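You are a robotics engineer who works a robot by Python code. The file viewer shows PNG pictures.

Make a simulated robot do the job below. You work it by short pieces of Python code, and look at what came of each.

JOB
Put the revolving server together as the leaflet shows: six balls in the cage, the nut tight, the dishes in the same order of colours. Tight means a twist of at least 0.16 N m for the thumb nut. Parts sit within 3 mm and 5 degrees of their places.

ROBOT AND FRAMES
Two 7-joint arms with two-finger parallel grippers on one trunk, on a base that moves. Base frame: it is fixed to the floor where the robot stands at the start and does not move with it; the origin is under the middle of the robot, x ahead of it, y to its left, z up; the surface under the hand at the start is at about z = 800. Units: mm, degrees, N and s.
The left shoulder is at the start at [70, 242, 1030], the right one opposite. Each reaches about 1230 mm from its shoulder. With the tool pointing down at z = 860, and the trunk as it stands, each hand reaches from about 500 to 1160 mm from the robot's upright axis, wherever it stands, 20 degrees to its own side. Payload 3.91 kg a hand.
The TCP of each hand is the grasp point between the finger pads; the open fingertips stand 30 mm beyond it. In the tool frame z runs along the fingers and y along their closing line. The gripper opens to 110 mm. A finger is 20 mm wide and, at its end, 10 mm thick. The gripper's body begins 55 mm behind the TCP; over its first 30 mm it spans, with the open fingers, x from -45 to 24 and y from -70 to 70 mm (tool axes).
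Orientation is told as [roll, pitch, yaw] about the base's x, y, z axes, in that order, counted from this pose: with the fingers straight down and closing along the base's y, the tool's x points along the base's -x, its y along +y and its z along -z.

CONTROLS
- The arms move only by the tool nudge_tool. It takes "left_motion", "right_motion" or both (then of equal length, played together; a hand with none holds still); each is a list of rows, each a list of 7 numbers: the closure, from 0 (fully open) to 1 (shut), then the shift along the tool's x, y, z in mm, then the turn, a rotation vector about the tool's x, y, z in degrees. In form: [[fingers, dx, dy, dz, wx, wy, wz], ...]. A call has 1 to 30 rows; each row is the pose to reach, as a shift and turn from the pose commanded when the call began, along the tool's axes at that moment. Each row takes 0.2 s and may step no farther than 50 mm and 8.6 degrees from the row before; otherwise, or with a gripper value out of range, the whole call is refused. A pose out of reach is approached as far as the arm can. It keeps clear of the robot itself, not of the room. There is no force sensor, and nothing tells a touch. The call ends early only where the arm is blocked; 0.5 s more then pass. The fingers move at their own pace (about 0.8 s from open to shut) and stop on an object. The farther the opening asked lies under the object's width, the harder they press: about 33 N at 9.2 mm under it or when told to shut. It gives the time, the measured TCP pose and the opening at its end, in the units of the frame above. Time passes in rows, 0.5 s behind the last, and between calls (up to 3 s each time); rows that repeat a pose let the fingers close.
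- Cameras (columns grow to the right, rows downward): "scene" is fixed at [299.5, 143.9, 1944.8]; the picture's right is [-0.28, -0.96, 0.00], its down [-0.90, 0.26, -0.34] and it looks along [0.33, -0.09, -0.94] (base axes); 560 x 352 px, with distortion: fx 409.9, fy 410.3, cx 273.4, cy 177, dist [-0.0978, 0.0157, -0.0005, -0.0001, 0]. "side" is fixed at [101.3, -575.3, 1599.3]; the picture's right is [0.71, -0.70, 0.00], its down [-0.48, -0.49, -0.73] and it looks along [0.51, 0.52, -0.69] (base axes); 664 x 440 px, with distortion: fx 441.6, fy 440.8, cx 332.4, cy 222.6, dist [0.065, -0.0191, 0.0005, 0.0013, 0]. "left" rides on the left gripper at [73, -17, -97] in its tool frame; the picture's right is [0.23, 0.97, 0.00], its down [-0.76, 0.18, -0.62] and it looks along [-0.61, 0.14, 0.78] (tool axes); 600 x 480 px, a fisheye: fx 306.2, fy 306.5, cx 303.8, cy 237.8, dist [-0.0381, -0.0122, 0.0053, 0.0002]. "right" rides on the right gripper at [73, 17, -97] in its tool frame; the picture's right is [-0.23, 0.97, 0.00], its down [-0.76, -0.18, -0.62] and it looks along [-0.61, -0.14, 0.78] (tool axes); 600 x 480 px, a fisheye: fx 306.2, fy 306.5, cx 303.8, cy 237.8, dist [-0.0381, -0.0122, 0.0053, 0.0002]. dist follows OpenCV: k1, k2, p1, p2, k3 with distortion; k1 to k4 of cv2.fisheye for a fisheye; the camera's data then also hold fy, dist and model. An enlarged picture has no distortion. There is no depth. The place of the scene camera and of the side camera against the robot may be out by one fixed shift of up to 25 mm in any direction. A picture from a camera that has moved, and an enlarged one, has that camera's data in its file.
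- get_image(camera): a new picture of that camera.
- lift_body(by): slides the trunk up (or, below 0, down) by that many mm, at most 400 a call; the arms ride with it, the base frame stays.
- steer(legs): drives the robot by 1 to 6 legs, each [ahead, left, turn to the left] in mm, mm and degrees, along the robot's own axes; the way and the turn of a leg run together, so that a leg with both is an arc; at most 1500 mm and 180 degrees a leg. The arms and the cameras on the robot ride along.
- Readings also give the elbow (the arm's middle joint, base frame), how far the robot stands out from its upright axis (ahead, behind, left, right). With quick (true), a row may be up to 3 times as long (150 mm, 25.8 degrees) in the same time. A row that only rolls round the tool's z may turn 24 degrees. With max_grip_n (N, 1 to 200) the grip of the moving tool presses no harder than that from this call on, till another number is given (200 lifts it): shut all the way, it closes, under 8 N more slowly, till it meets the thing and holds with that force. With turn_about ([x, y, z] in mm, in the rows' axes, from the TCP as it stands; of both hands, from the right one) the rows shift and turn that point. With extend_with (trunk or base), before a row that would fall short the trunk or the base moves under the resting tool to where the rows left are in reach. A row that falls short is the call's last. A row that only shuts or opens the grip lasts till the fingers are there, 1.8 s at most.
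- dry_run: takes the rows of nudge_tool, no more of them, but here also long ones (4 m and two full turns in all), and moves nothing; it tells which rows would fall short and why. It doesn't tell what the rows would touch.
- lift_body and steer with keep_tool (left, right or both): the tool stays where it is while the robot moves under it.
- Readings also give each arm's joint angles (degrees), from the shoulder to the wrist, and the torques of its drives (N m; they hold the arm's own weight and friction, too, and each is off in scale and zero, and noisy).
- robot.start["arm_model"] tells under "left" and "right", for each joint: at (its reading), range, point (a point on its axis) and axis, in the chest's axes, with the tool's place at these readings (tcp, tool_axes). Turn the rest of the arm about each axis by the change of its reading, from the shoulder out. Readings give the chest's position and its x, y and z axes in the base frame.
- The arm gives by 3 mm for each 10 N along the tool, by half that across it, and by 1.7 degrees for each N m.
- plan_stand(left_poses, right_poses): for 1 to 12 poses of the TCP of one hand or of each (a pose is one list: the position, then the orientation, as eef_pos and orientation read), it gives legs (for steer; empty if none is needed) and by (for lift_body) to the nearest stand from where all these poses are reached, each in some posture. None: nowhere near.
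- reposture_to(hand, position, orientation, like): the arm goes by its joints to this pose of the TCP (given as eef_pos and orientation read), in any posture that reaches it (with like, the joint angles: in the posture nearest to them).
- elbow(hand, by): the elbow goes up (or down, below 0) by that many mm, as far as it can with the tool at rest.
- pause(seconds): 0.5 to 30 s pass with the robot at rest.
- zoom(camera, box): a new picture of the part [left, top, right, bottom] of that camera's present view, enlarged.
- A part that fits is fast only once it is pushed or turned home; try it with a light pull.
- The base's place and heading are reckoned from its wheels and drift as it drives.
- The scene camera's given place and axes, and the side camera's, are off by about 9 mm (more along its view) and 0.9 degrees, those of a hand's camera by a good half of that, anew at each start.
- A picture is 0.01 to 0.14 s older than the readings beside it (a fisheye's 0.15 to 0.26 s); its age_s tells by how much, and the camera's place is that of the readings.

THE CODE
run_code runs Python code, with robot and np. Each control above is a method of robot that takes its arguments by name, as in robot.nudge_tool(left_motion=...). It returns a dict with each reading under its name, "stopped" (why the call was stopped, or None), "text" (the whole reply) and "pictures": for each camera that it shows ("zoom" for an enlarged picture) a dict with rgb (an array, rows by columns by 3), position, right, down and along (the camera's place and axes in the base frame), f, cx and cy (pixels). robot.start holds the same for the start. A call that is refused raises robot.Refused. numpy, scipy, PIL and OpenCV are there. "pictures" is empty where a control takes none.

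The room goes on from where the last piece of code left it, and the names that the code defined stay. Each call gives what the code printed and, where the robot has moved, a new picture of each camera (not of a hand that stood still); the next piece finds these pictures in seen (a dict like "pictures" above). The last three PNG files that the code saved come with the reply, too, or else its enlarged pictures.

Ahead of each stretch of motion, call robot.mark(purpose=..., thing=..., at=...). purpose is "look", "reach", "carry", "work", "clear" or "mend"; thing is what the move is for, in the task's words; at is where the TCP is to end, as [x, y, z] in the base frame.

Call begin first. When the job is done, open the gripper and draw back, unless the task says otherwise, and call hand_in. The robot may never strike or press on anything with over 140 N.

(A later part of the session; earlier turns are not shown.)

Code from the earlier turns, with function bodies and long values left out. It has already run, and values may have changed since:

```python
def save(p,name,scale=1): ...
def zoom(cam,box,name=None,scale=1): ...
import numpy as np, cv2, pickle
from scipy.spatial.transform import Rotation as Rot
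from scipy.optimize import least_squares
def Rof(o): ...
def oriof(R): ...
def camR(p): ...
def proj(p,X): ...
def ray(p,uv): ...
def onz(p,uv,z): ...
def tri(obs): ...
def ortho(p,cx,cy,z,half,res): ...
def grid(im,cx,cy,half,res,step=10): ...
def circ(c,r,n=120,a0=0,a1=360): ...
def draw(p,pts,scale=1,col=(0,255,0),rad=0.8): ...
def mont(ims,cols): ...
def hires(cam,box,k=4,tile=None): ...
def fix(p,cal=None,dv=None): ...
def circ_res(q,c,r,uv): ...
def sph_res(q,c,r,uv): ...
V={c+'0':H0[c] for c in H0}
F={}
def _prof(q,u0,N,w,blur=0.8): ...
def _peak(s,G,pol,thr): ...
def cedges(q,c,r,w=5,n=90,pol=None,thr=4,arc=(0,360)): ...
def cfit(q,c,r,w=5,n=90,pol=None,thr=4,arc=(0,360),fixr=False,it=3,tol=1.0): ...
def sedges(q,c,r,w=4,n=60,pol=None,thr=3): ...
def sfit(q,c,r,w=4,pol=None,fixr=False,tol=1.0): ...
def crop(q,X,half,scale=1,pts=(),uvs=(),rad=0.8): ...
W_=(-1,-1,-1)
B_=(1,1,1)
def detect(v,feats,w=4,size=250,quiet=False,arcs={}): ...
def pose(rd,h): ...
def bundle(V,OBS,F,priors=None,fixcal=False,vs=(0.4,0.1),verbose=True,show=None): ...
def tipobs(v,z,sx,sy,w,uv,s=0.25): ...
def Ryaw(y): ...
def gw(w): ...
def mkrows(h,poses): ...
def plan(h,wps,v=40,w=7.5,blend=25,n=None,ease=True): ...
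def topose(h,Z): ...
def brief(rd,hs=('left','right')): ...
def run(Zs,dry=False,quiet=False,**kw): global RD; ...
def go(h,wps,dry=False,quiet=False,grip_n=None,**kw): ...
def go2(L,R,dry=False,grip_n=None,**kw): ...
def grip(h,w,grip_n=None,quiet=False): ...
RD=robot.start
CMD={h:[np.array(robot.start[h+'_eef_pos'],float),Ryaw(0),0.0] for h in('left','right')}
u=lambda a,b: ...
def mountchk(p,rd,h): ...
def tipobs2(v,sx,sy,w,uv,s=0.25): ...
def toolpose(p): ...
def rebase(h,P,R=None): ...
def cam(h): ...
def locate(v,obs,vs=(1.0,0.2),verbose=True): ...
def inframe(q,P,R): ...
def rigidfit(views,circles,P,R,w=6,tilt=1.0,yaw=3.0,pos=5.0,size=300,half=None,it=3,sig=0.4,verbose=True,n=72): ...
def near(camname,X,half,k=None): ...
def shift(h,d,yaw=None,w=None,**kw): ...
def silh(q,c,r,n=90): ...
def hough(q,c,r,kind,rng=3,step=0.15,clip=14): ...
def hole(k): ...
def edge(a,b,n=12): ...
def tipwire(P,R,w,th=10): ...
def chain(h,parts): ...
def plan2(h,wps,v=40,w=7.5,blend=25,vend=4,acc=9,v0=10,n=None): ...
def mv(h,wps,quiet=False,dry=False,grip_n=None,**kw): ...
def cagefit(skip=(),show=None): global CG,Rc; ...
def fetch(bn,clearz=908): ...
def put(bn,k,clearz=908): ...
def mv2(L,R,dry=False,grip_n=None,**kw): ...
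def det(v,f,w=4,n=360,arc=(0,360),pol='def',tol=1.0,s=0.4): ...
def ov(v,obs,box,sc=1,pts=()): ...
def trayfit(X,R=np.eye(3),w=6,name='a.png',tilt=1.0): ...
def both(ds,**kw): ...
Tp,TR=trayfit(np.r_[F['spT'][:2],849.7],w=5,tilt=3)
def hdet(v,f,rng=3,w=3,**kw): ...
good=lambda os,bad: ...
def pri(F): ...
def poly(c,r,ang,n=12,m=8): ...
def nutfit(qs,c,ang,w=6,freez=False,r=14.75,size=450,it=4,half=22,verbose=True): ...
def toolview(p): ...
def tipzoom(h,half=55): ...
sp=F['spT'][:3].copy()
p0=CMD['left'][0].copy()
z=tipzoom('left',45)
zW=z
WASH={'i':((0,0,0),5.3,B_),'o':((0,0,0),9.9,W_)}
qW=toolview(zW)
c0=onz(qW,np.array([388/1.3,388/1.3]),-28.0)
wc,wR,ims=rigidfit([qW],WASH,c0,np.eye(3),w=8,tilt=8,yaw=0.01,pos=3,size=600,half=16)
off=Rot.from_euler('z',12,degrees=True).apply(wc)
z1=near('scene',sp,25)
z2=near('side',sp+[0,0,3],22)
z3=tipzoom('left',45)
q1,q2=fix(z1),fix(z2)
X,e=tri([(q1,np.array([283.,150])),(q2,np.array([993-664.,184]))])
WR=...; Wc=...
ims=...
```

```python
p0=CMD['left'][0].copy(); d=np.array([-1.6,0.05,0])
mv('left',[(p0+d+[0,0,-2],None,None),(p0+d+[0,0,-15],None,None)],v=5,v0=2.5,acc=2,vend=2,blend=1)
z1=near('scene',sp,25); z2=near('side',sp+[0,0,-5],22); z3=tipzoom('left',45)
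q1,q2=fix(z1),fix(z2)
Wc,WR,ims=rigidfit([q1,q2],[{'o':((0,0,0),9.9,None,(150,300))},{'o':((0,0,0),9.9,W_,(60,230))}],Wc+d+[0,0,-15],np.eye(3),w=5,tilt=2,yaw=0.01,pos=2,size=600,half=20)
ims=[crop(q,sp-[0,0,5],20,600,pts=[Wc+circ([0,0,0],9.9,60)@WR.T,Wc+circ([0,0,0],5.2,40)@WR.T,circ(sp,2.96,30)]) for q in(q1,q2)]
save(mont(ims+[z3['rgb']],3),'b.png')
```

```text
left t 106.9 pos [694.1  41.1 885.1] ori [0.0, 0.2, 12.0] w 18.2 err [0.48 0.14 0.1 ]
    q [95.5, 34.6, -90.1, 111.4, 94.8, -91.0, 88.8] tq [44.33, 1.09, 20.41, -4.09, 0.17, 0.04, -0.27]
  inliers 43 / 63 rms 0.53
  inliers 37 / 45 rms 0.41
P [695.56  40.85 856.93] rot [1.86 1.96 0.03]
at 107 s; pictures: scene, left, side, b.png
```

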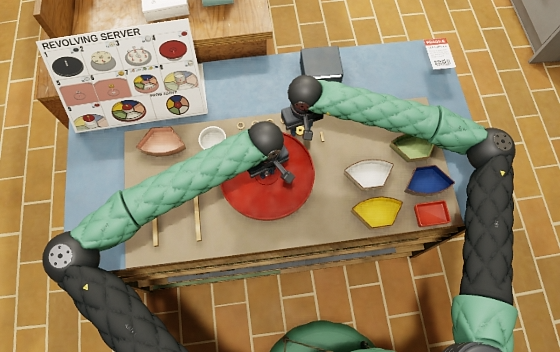

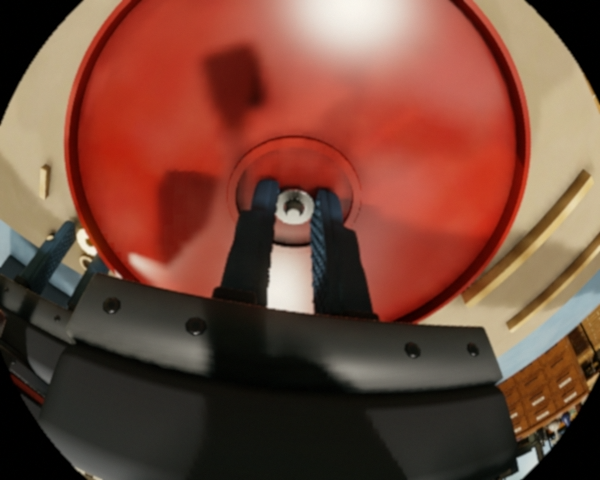

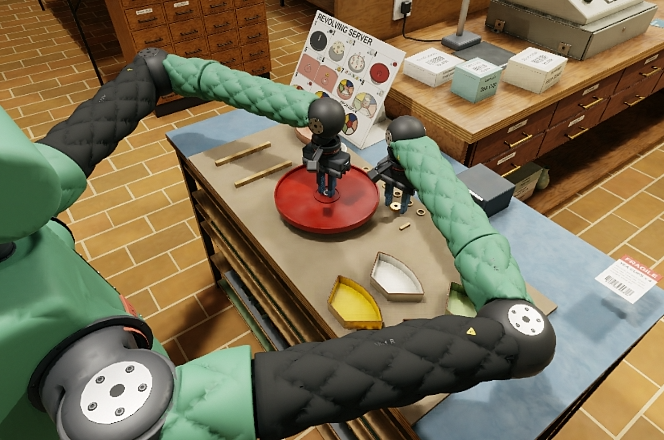

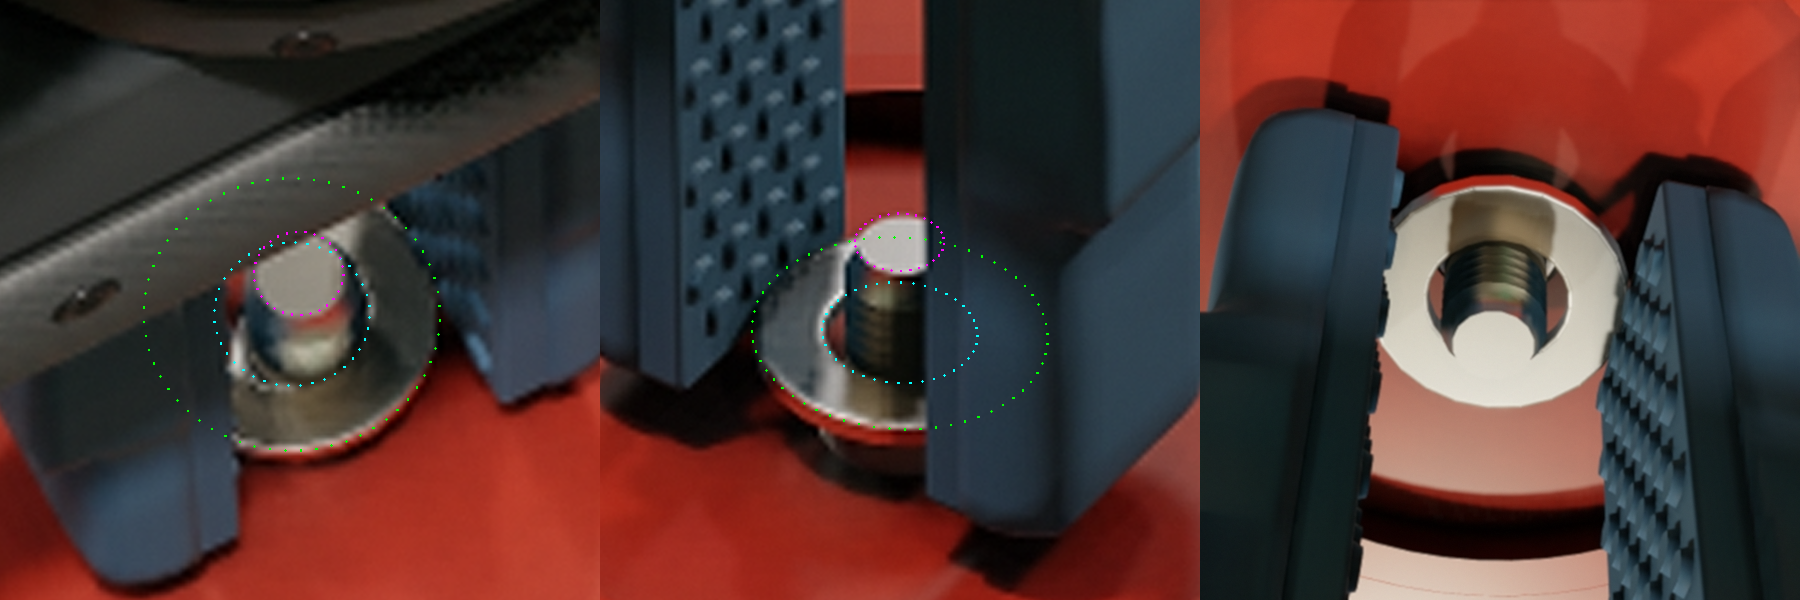

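```python
p0=CMD['left'][0].copy(); d=np.array([-0.35,-0.35,0])
mv('left',[(p0+d+[0,0,-1],None,None),(p0+d+[0,0,-5.0],None,None)],v=2.5,v0=2,acc=1,vend=1.2,blend=0.5)
robot.mark(purpose='clear',thing='washer',at=[p0[0],p0[1],915])
grip('left',25)
z1=near('scene',sp,25); z2=near('side',sp+[0,0,-10],22); z3=tipzoom('left',45)
q1,q2=fix(z1),fix(z2); wc=np.r_[sp[:2],851.6]
ims=[crop(q,sp-[0,0,10],20,600,pts=[circ(wc,9.9,60),circ(wc,5.2,40)]) for q in(q1,q2)]
save(mont(ims+[z3['rgb']],3),'b.png')
```

```text
left t 107.9 pos [694.8  40.8 880. ] ori [0.0, 0.2, 12.0] w 18.2 err [1.53 0.19 0.  ]
    q [95.2, 34.5, -90.2, 111.5, 94.4, -90.8, 88.9] tq [42.72, 1.2, 19.96, -3.85, -0.08, 0.12, -0.23]
left t 108.5 pos [695.   40.2 880. ] ori [0.0, 0.2, 12.0] w 24.9 err [ 1.73 -0.41  0.  ]
    q [95.2, 34.5, -90.3, 111.4, 94.5, -90.8, 88.9] tq [43.93, 2.1, 19.95, -4.0, 0.09, 0.02, -0.14]
at 109 s; pictures: scene, left, side, b.png
```

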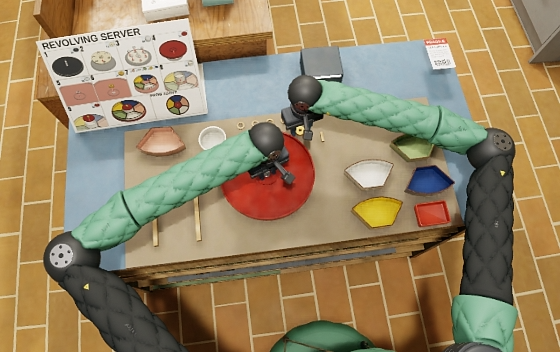

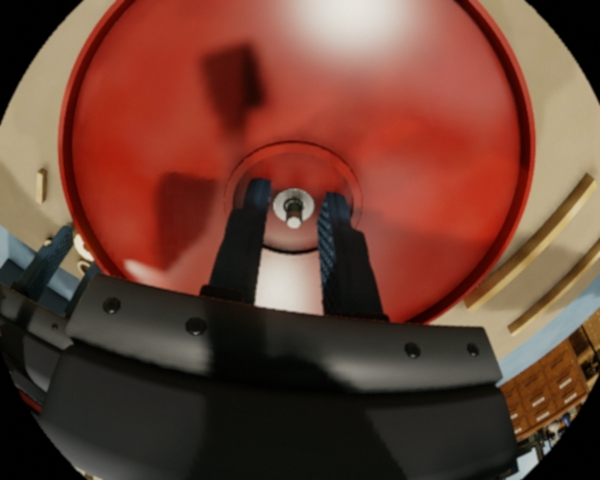

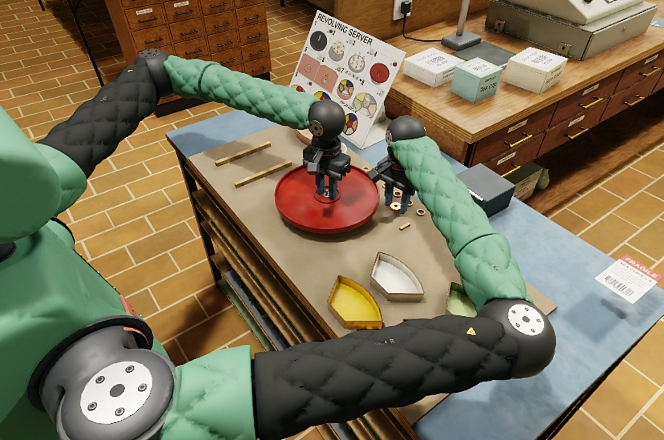

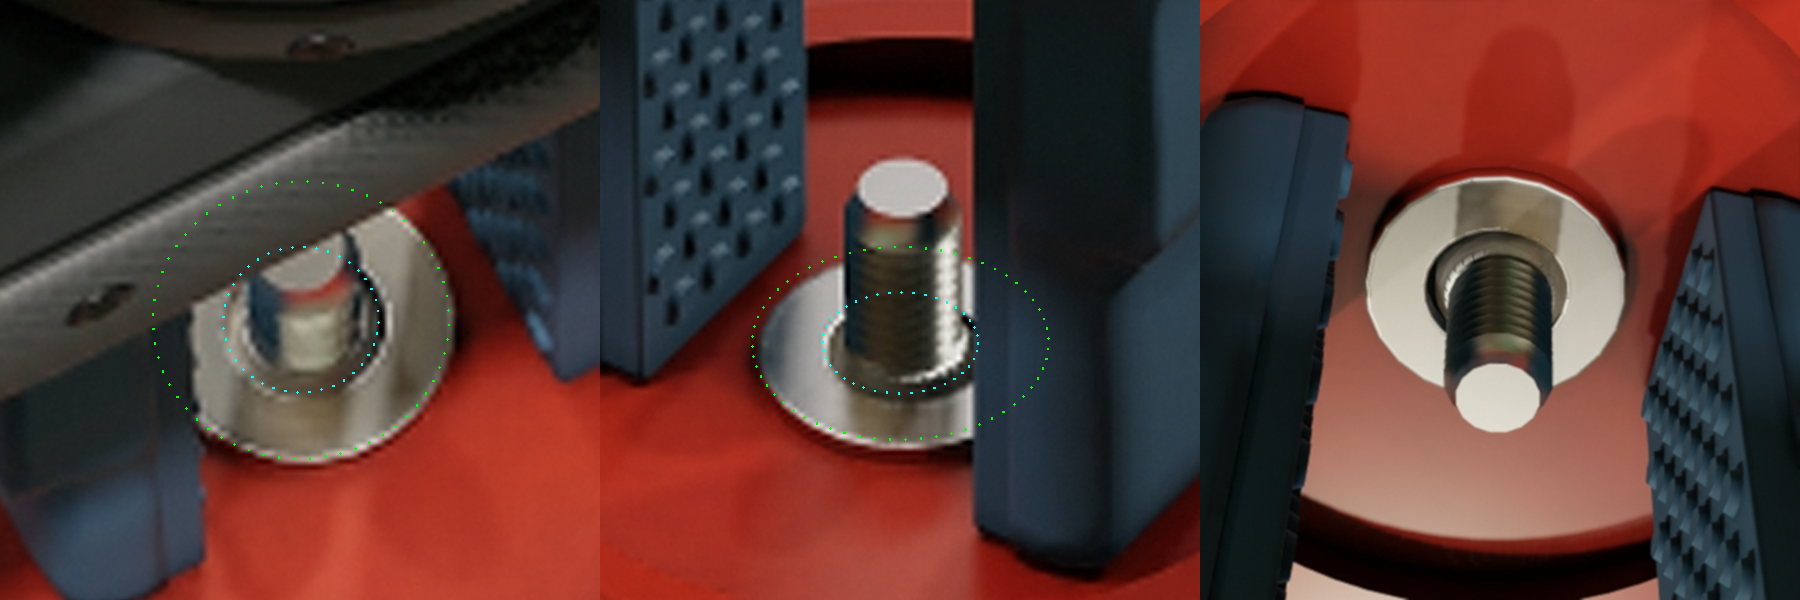

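```python
qs,qd=fix(V['scene0']),fix(V['side0'])
for a,b in[((918,345),(777,589)),((1117,317),(960,757)),((1075,405),(811,757)),((995,415),(741,681))]:
    print(tri([(qs,np.array(a)+[460.,340]),(qd,np.array(b)+[740.,420])]))
ims=[grid(ortho(q,600,-340,843,190,0.42),600,-340,190,0.42,20) for q in(qs,qd)]
save(mont(ims,2),'a.png')
ims=[grid(ortho(q,x,y,843,90,0.24),x,y,90,0.24,10) for q,x,y in((fix(V['right0']),665,-425),(fix(V['left0']),880,325))]
save(mont(ims,2),'b.png')
```

```text
(array([ 648.48, -177.96,  837.44]), [1.324413136181939, 1.3244131361819416])
(array([ 627.36, -323.93,  839.63]), [0.029577294406989005, 0.029577294406993103])
(array([ 572.37, -269.71,  839.18]), [0.4772166964492999, 0.47721669644926046])
(array([ 581.16, -211.38,  842.26]), [0.43854292532122496, 0.43854292532135686])
at 109 s; pictures: a.png, b.png
```

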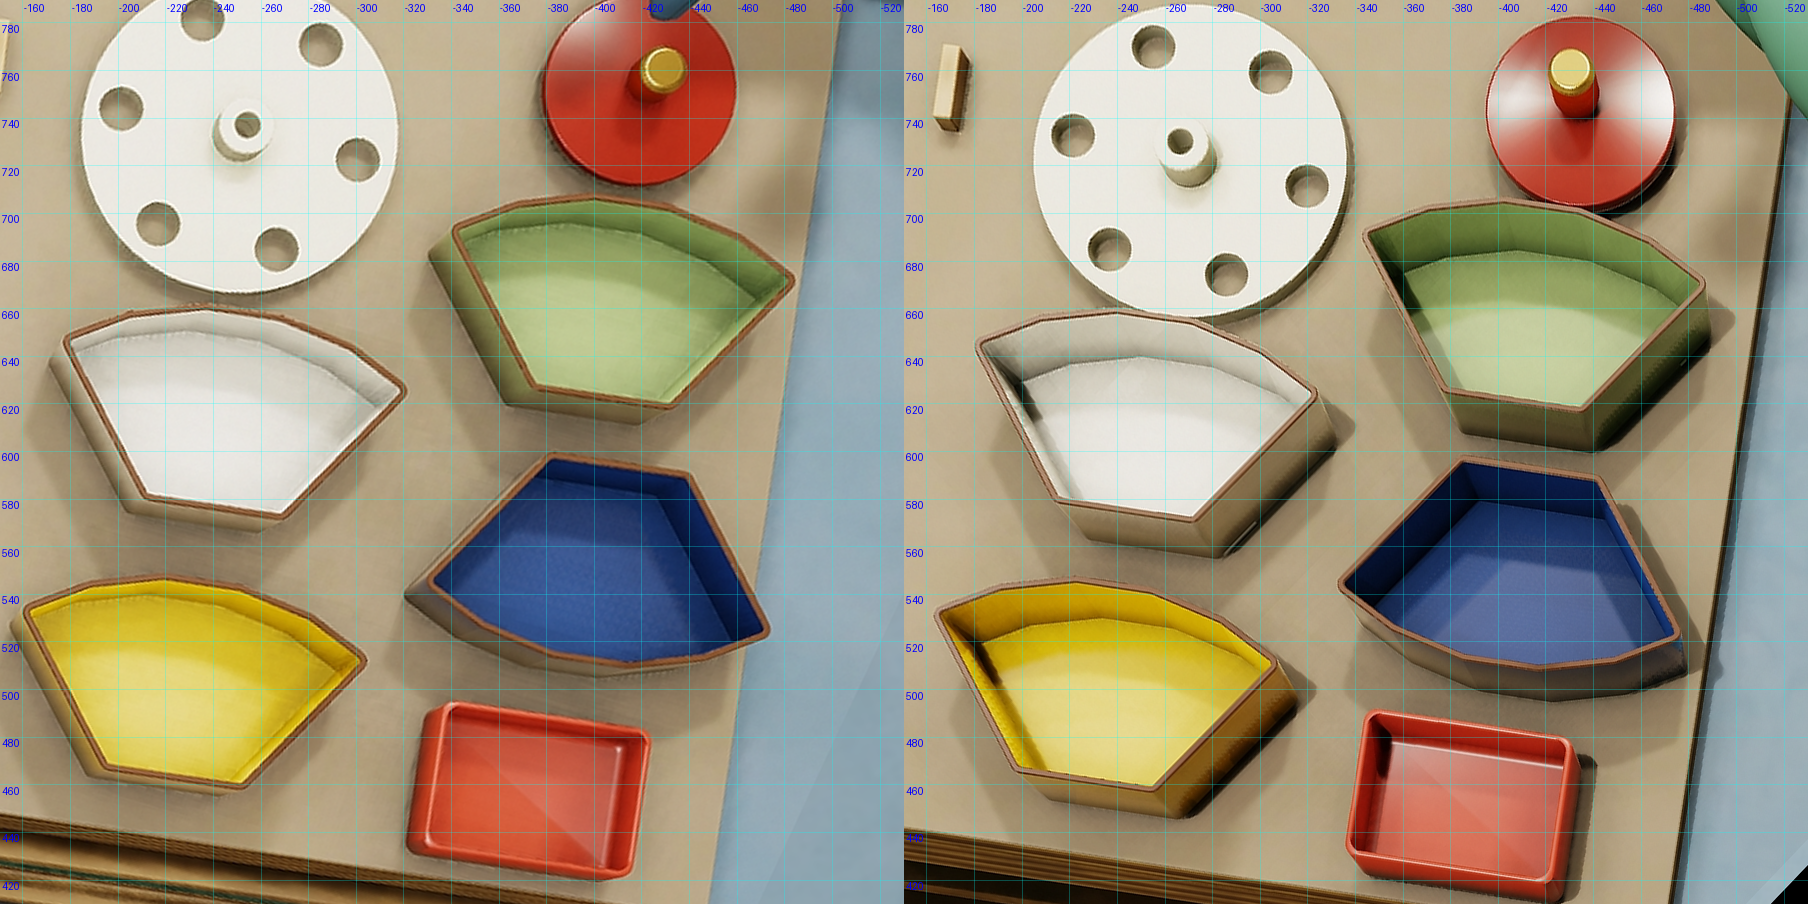

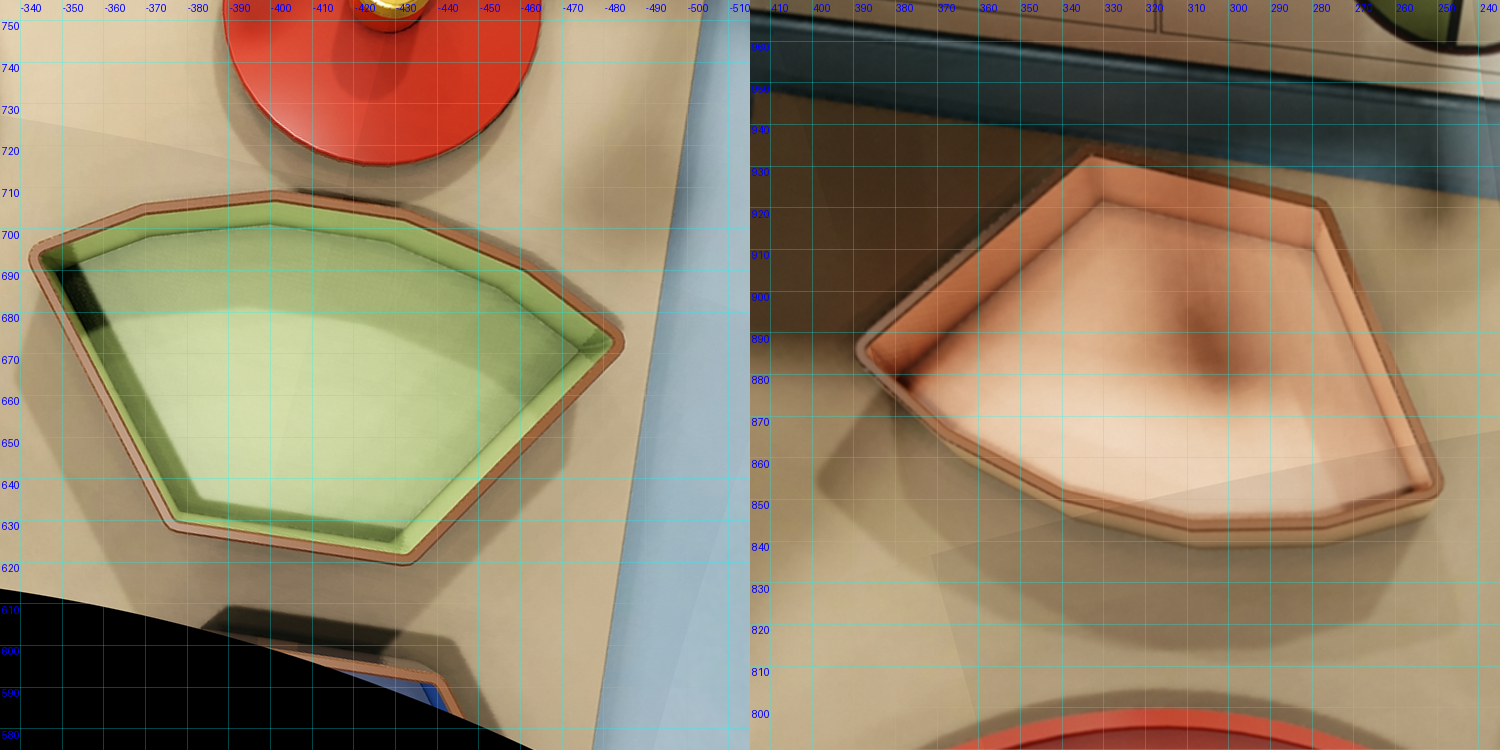

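```python
lib6=r'''
def dishV(sh):
    """outline of the rim's outer edge; origin at the server's axis (where the side lines would meet if moved out by the gap), +x outward"""
    din,dout,hw_in,segang=sh[:4]
    Rv=dout/np.cos(np.radians(segang/2)); al=np.radians(36)
    Vs=[np.array([din,-hw_in])]
    arc=[Rv*np.array([np.cos(a),np.sin(a)]) for a in np.radians(segang*np.array([-2.5,-1.5,-0.5,0.5,1.5,2.5]))]
    def cut(p,d,a,b):
        t=np.linalg.solve(np.c_[d,a-b],a-p); return p+t[0]*d
    arc[0]=cut(Vs[0],np.array([np.cos(al),-np.sin(al)]),arc[1],arc[0]); arc[5]=arc[0]*[1,-1]
    return np.array(Vs+arc+[np.array([din,hw_in])])
def dishpts(sh,x,inset=0,step=3.0,dz=0):
    Vv=dishV(sh); P=[];N=[]
    for a,b in zip(Vv,np.roll(Vv,-1,0)):
        L=np.linalg.norm(b-a); t=(b-a)/L; n=np.array([t[1],-t[0]]); s=np.linspace(4,L-4,int(L/step))
        P.append(a+s[:,None]*t-inset*n); N.append(np.tile(n,(len(s),1)))
    P=np.vstack(P);N=np.vstack(N); R=Rot.from_euler('z',x[3],degrees=True).as_matrix()
    return np.c_[P,np.full(len(P),float(dz))]@R.T+x[:3],np.c_[N,np.zeros(len(N))]@R.T
def lineedges(q,X,Nn,w,pol,thr=5):
    u0=proj(q,X); T=proj(q,X+0.05*np.cross([0,0,1.],Nn))-u0; T/=np.linalg.norm(T,axis=1,keepdims=True)
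    N=np.stack([T[:,1],-T[:,0]],-1); N*=np.sign(np.sum(N*(proj(q,X+0.05*Nn)-u0),1))[:,None]
    s,G=_prof(q,u0,N,w); d,ok=_peak(s,G,pol,thr); H,W=q['rgb'].shape[:2]
    ok&=(u0[:,0]>w+2)&(u0[:,1]>w+2)&(u0[:,0]<W-w-2)&(u0[:,1]<H-w-2)
    return u0+d[:,None]*N,N,ok
'''
open('lib6.py','w').write(lib6); exec(lib6)
SH=np.array([43.5,126.5,29.3,14.0,2.6])
def fromwall(a,b,ang,z=840):
    m=(np.array(a)+np.array(b))/2; d=np.array([np.cos(np.radians(ang)),np.sin(np.radians(ang))]); return np.r_[m-SH[0]*d,z,ang]
DS={'white':fromwall((581,-211),(572,-270),-8.4),'green':fromwall((628,-376),(619.5,-434),-8.4),'yellow':fromwall((467,-195),(458,-253),-8.4),
'blue':fromwall((599,-383),(591,-441.5),171.6),'salmon':fromwall((935,334),(923,277),168)}
Q0={k:fix(V[k]) for k in('scene0','side0','right0','left0')}
ims=[]
for k,x in DS.items():
    c=x[:3]+85*np.array([np.cos(np.radians(x[3])),np.sin(np.radians(x[3])),0])
    for v in('scene0','side0'): ims.append(crop(Q0[v],c,85,400,pts=[dishpts(SH,x)[0]]))
save(mont(ims,4),'a.png')
x=DS['green']; c=x[:3]+[84,-12,0]; save(crop(Q0['right0'],c,85,1200,pts=[dishpts(SH,x)[0]]),'b.png')
```

```text
at 109 s; pictures: a.png, b.png
```

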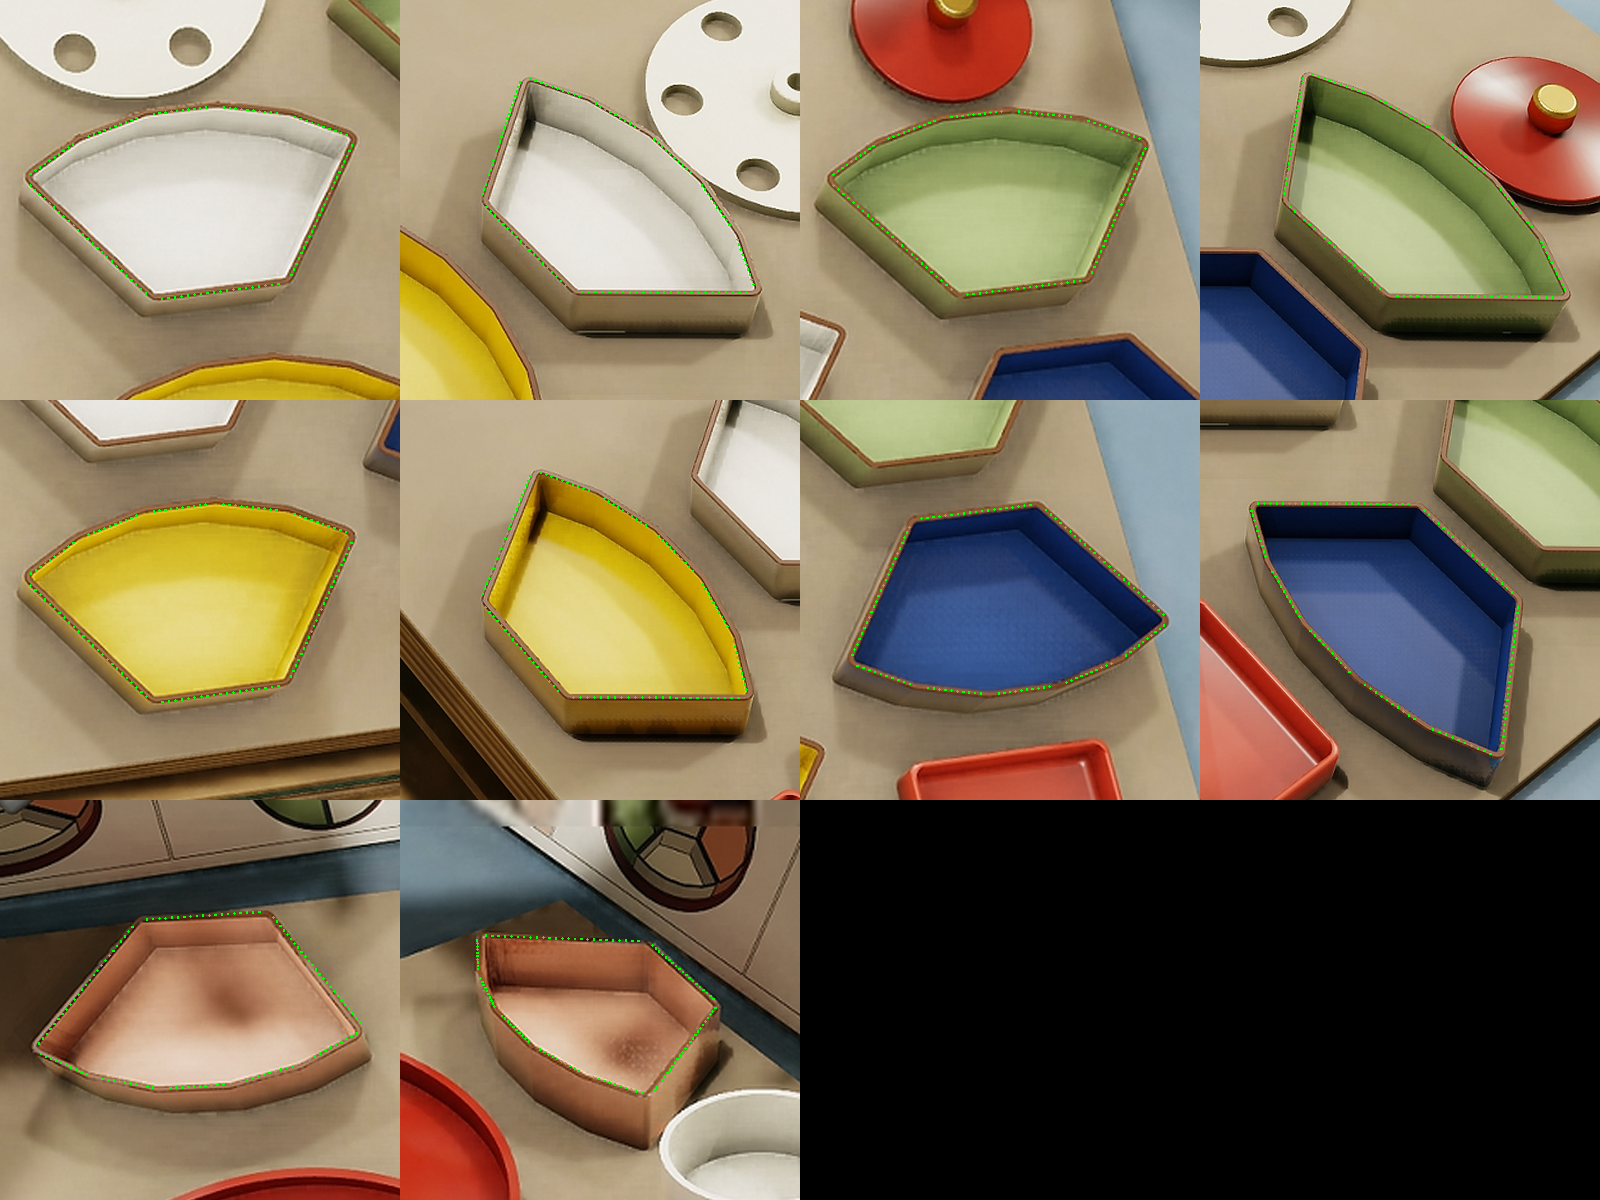

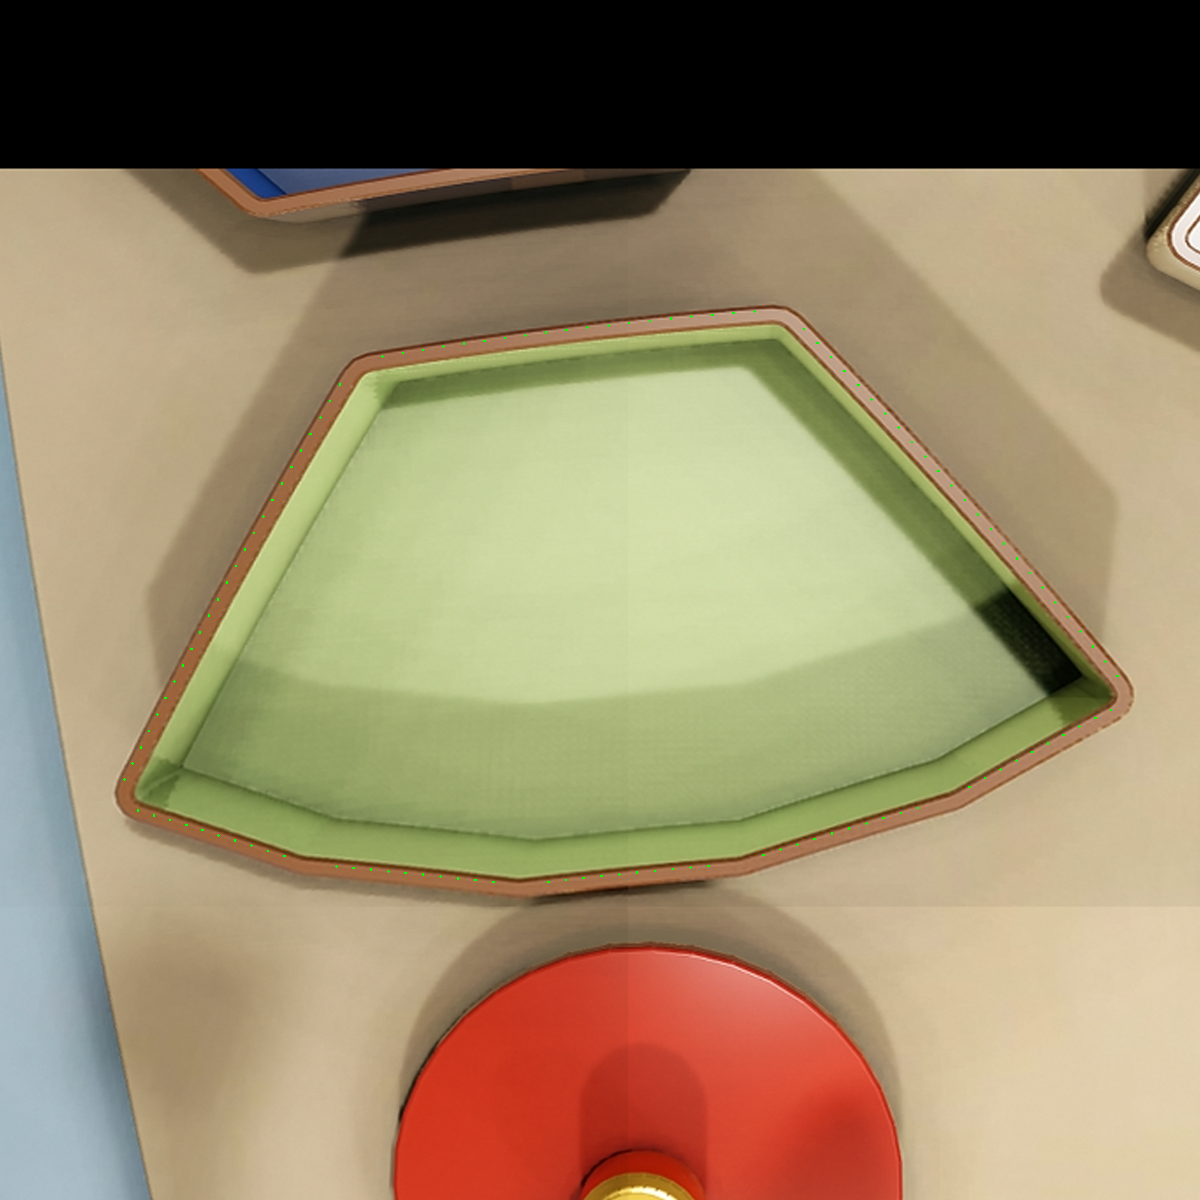

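```python
DPOL={'white':(-0.6,-1,-1),'green':(0.4,-1,-0.3),'yellow':(-0.4,-1,0.3),'blue':(1,0.5,-0.5),'salmon':(-1,-1,-0.7)}
def sub(sh,x,inset):  # fixed sampling so that the residual keeps its length
    Vv=dishV(sh); P=[];N=[]
    for (a,b),m in zip(zip(Vv,np.roll(Vv,-1,0)),(22,6,7,7,7,6,22,14)):
        L=np.linalg.norm(b-a); t=(b-a)/L; n=np.array([t[1],-t[0]]); s=np.linspace(5.5,L-5.5,m)
        P.append(a+s[:,None]*t-inset*n); N.append(np.tile(n,(m,1)))
    P=np.vstack(P);N=np.vstack(N); R=Rot.from_euler('z',x[3],degrees=True).as_matrix()
    return np.c_[P,np.zeros(len(P))]@R.T+x[:3],np.c_[N,np.zeros(len(N))]@R.T
TH=2.6
use={'white':['scene0','side0'],'green':['scene0','side0','right0'],'yellow':['scene0','side0'],'blue':['scene0','side0'],'salmon':['scene0','left0']}
names=list(DS); SH=np.array([42.5,127.5,29.3,14.0])
for it in range(4):
    E=[]
    for k in names:
        X,Nn=sub(SH,DS[k],TH)
        for v in use[k]: E.append((k,v)+lineedges(Q0[v],X,Nn,(5 if it==0 else 3)*(1.6 if v[0] in'rl' else 1),DPOL[k]))
    def unp(p): return np.r_[42.5,p[:3]],{k:np.r_[p[4+3*i:6+3*i],p[3],p[6+3*i]] for i,k in enumerate(names)}
    def res(p):
        sh,D=unp(p); return np.concatenate([np.sum((proj(Q0[v],sub(sh,D[k],TH)[0])-u)*N,1)[ok] for k,v,u,N,ok in E])
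    p=np.r_[SH[1:],DS['white'][2],np.concatenate([DS[k][[0,1,3]] for k in names])]
    s=least_squares(res,p,loss='cauchy',f_scale=0.7); SH,DS=unp(s.x); print(SH,np.median(np.abs(s.fun)))
for k in names: print(k,DS[k])
X,Nn=sub(SH,DS['green'],0); q=Q0['right0']; u,N,ok=lineedges(q,X,Nn,4,None)
print('outer edge offset',np.median(np.sum((onz(q,u,X[0,2])-X)*Nn,1)[ok]))
x=DS['green']; c=x[:3]+[84,-12,0]; save(crop(q,c,80,1300,pts=[sub(SH,x,0)[0],sub(SH,x,TH)[0]],rad=1.2),'b.png')
print(dishV(SH), np.linalg.norm(dishV(SH),axis=1))
```

```text
[ 42.5  127.85  29.74  14.46] 0.1275362068301653
[ 42.5  127.82  29.74  14.46] 0.12203881383437035
[ 42.5  127.82  29.74  14.46] 0.12079314754359763
[ 42.5  127.82  29.73  14.46] 0.122279246632783
white [ 534.63 -235.09  839.16   -8.44]
green [ 581.1  -398.59  839.16   -8.49]
yellow [ 420.95 -218.03  839.16   -8.46]
blue [ 638.88 -418.58  839.16  171.54]
salmon [971.67 295.69 839.16 166.68]
outer edge offset 0.29989012549343647
[[ 42.5  -29.73]
 [104.66 -74.89]
 [119.72 -47.63]
 [127.82 -16.22]
 [127.82  16.22]
 [119.72  47.63]
 [104.66  74.89]
 [ 42.5   29.73]] [ 51.87 128.69 128.85 128.85 128.85 128.85 128.69  51.87]
at 109 s; pictures: b.png
```

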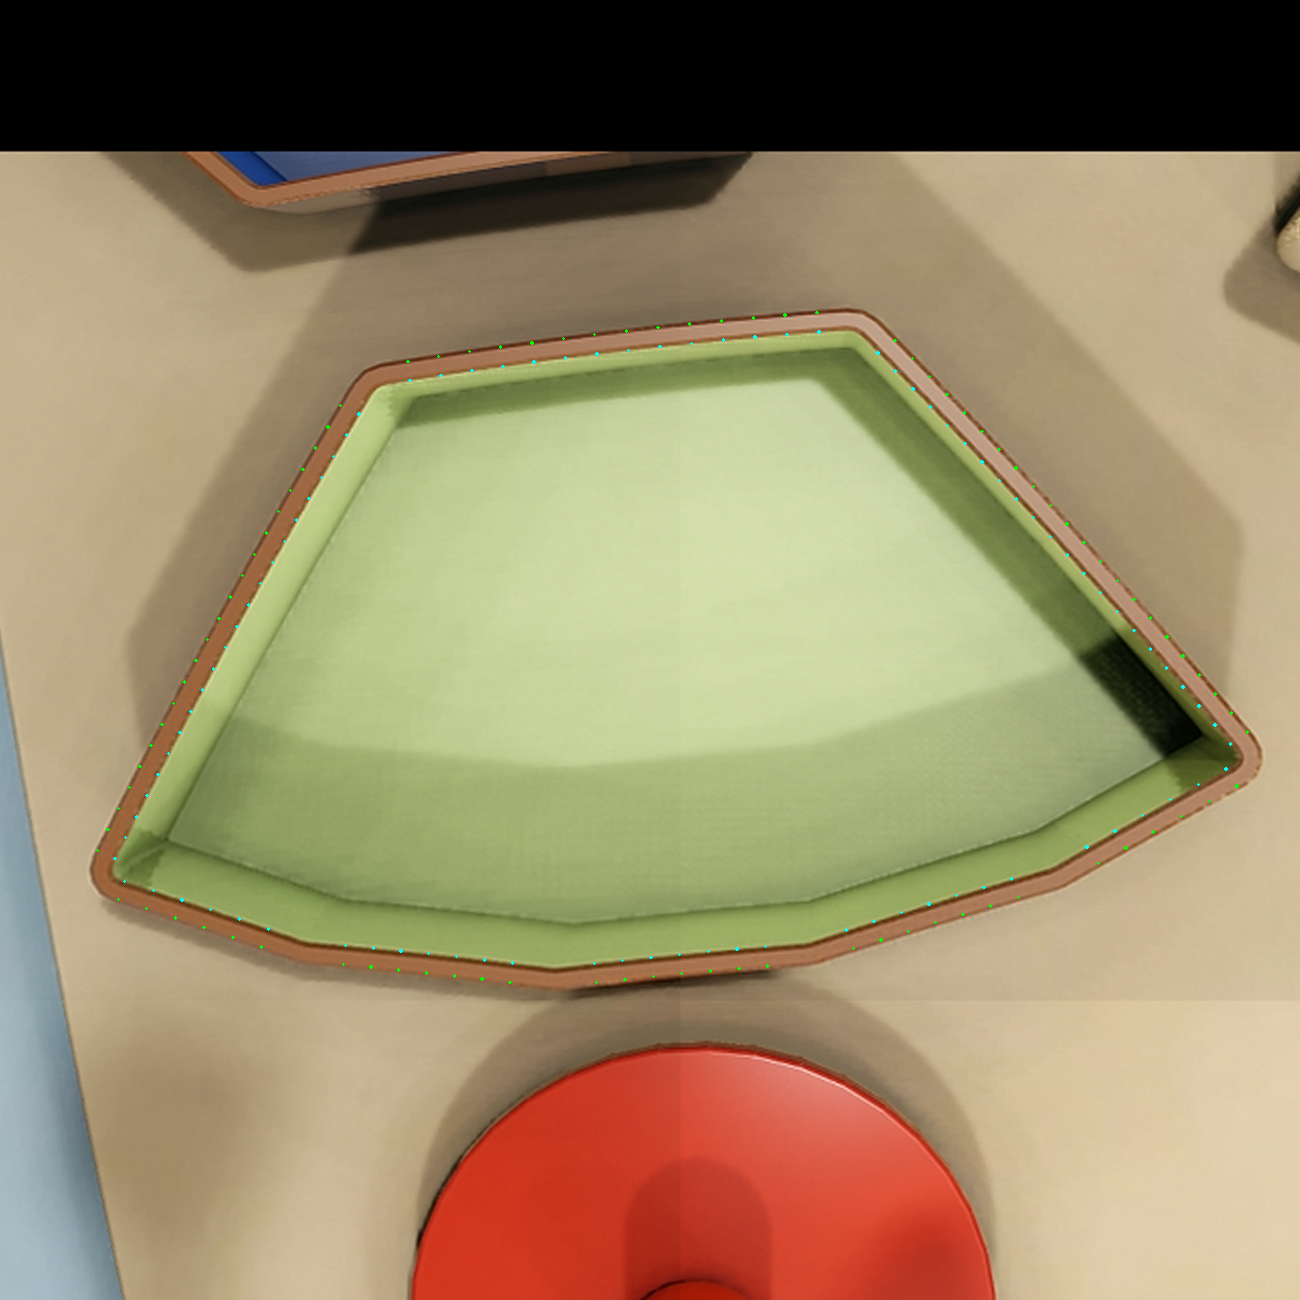

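```python
def dvec(a): return np.array([np.cos(np.radians(a)),np.sin(np.radians(a)),0])
GM=(SH[0]+SH[1])/2
gs=DS['salmon'][:3]+GM*dvec(DS['salmon'][3]); ys=DS['salmon'][3]-90
V['r11']=hires('right',[250,150,560,280],tile=(155,130))
IM=[]; oR=[hdet('r11',f) for f in('R5','R3')]; PR,RR=locate('r11',oR)
x,ims=nutfit([fix(V['r11'])],[811.8,-95.8,825.5],3.7,w=6); print('nut - tool',x[:3]-PR)
p0=CMD['left'][0].copy()
Lw=[((p0[0],p0[1],925),12,26),((gs[0],gs[1],925),ys,100),((gs[0],gs[1],885),ys,100)]
r=mv('left',Lw,dry=True,blend=[18,25])
if 'every row is in reach' in r['text']:
    robot.mark(purpose='reach',thing='salmon dish',at=[gs[0],gs[1],885])
    mv('left',Lw,blend=[18,25],v=40)
```

```text
r11 R5 d [ 0.5  -0.13] r 7.50 n 90 rms 0.18
r11 R3 d [0.61 0.33] r 7.47 n 76 rms 0.17
r11 dv [ 0.27  0.01 -0.51 -0.01  0.08  0.01] cost 1.1 tool [811.43 -96.53 849.08] [-0.2   0.08  4.1 ]
nut [811.9  -95.93 825.5    2.16] med res 0.52
nut - tool [  0.47   0.6  -23.58]
every row is in reach
left t 112.4 pos [890.  315.7 884.5] ori [0.1, -0.2, 76.6] w 99.9 err [ 1.2   0.39 -0.5 ]
    q [95.7, 45.9, -92.6, 85.7, 93.4, -91.5, 116.3] tq [46.66, -0.31, 20.25, -3.15, 0.11, -0.06, -0.12]
at 112 s; pictures: scene, left, side, 358_zoom.png, 359_zoom.png
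```

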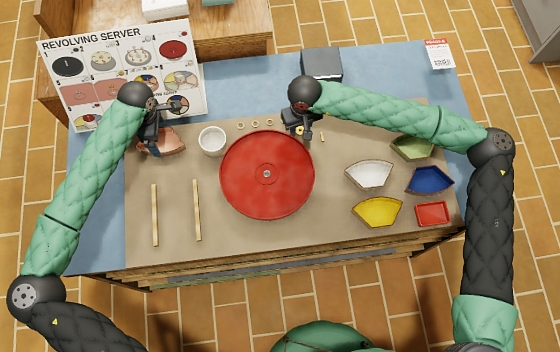

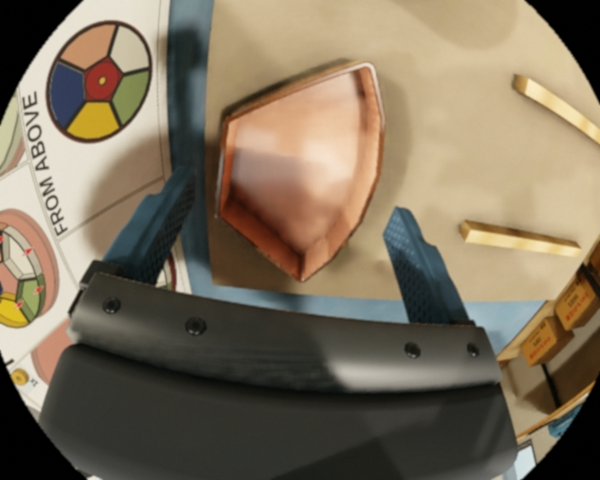

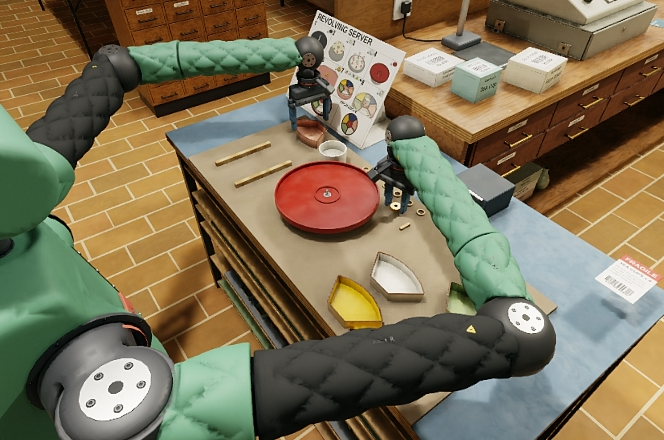

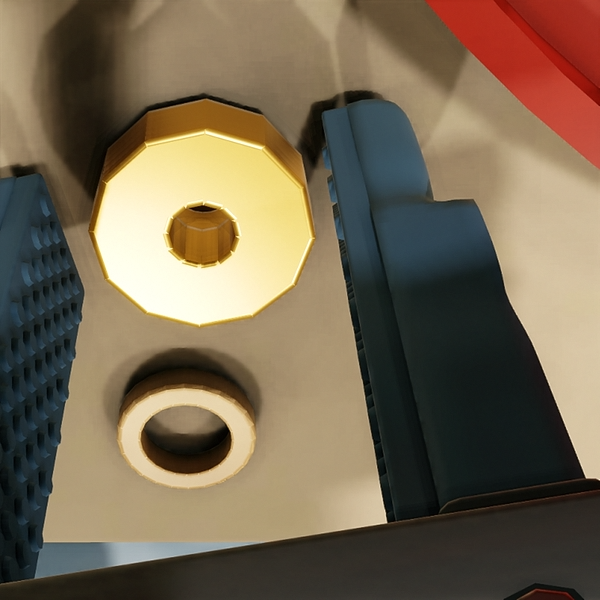

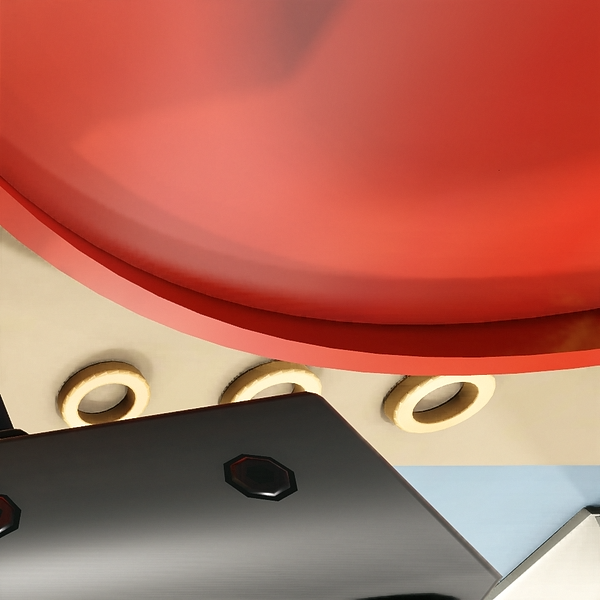

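```python
z1=near('scene',sp-[0,0,6],20); z2=near('side',sp-[0,0,6],16); q1,q2=fix(z1),fix(z2)
Sp,_,ims=rigidfit([q1,q2],{'t':((0,0,0),2.93,W_)},sp,np.eye(3),w=5,tilt=0.01,yaw=0.01,pos=3,size=500,half=14)
wc=np.r_[sp[:2],851.4]
save(mont([crop(q,sp-[0,0,8],14,700,pts=[circ(wc,9.9,60)]+[np.array([sp+[-2.8,-2.8,-k] for k in np.arange(0,14,1.0)])]) for q in(q1,q2)],2),'a.png')
r=grip('right',0,grip_n=20)
p0=CMD['right'][0].copy()
Rw=[((p0[0],p0[1],915),3.8,None),((sp[0],sp[1],915),64,None),((sp[0],sp[1],906.5),64,None)]
r=mv('right',Rw,dry=True,blend=[14,6])
if 'every row is in reach' in r['text']:
    robot.mark(purpose='carry',thing='thumb nut',at=[sp[0],sp[1],900])
    mv('right',Rw,blend=[14,6],v=34,vend=3)
    print(RD['text'])
    z1=near('scene',sp,35); z2=near('side',sp+[0,0,5],25); z3=tipzoom('right',60)
    save(mont([z1['rgb'],z2['rgb'],z3['rgb']],3),'b.png')
```

```text
inliers 36 / 68 rms 0.59
  inliers 72 / 72 rms 0.32
P [695.18  40.2  865.17] rot [ 0. -0. -0.]
right t 114.5 pos [813.5 -96.7 849.4] ori [0.0, -0.1, 3.9] w 28.1 err [ 1.7 -0.9  0.8]
    q [86.3, 34.6, -82.8, 96.9, -93.0, 95.1, -122.0] tq [53.54, -0.61, 15.55, -0.97, 0.35, 0.08, -0.31]
every row is in reach
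right t 117.7 pos [695.9  39.6 907.5] ori [0.0, -0.1, 63.9] w 28.1 err [ 0.77 -0.75  1.  ]
    q [88.8, 25.6, -80.2, 106.9, -89.0, 98.9, -162.7] tq [51.94, -1.56, 14.94, -1.65, 0.27, 0.12, -0.26]
time_s: 117.7
left_eef_pos: [890.1, 315.8, 884.5]
left_orientation: [0.1, -0.2, 76.6]
left_grip_width: 99.9
left_joint angles: [95.7, 45.8, -92.6, 85.7, 93.3, -91.6, 116.4]
left_joint torques: [46.36, 0.64, 21.14, -3.24, 0.26, -0.01, -0.2]
left_elbow: [470.4, 601.4, 1066.2]
right_eef_pos: [695.9, 39.6, 907.5]
right_orientation: [0.0, -0.1, 63.9]
right_grip_width: 28.1
right_joint angles: [88.8, 25.6, -80.2, 106.9, -89.0, 98.9, -162.7]
right_joint torques: [51.94, -1.56, 14.94, -1.65, 0.27, 0.12, -0.26]
right_elbow: [571.4, -442.9, 1026.8]
right joints allow a turn about the tool's z of: [330.0, 0.0]
trunk travel left (down, up): [-472.0, 468.0]
robot x, y, heading: [1.3, -1.2, -0.1]
stands out: [956.0, 270.0, 692.0, 521.0]
chest position: [11.2, 2.6, 1029.2]
chest axes: [[0.9999, 0.0, -0.011], [-0.0001, 1.0, -0.002], [0.011, 0.002, 0.9999]]
at 118 s; pictures: scene, right, side, a.png, b.png
```

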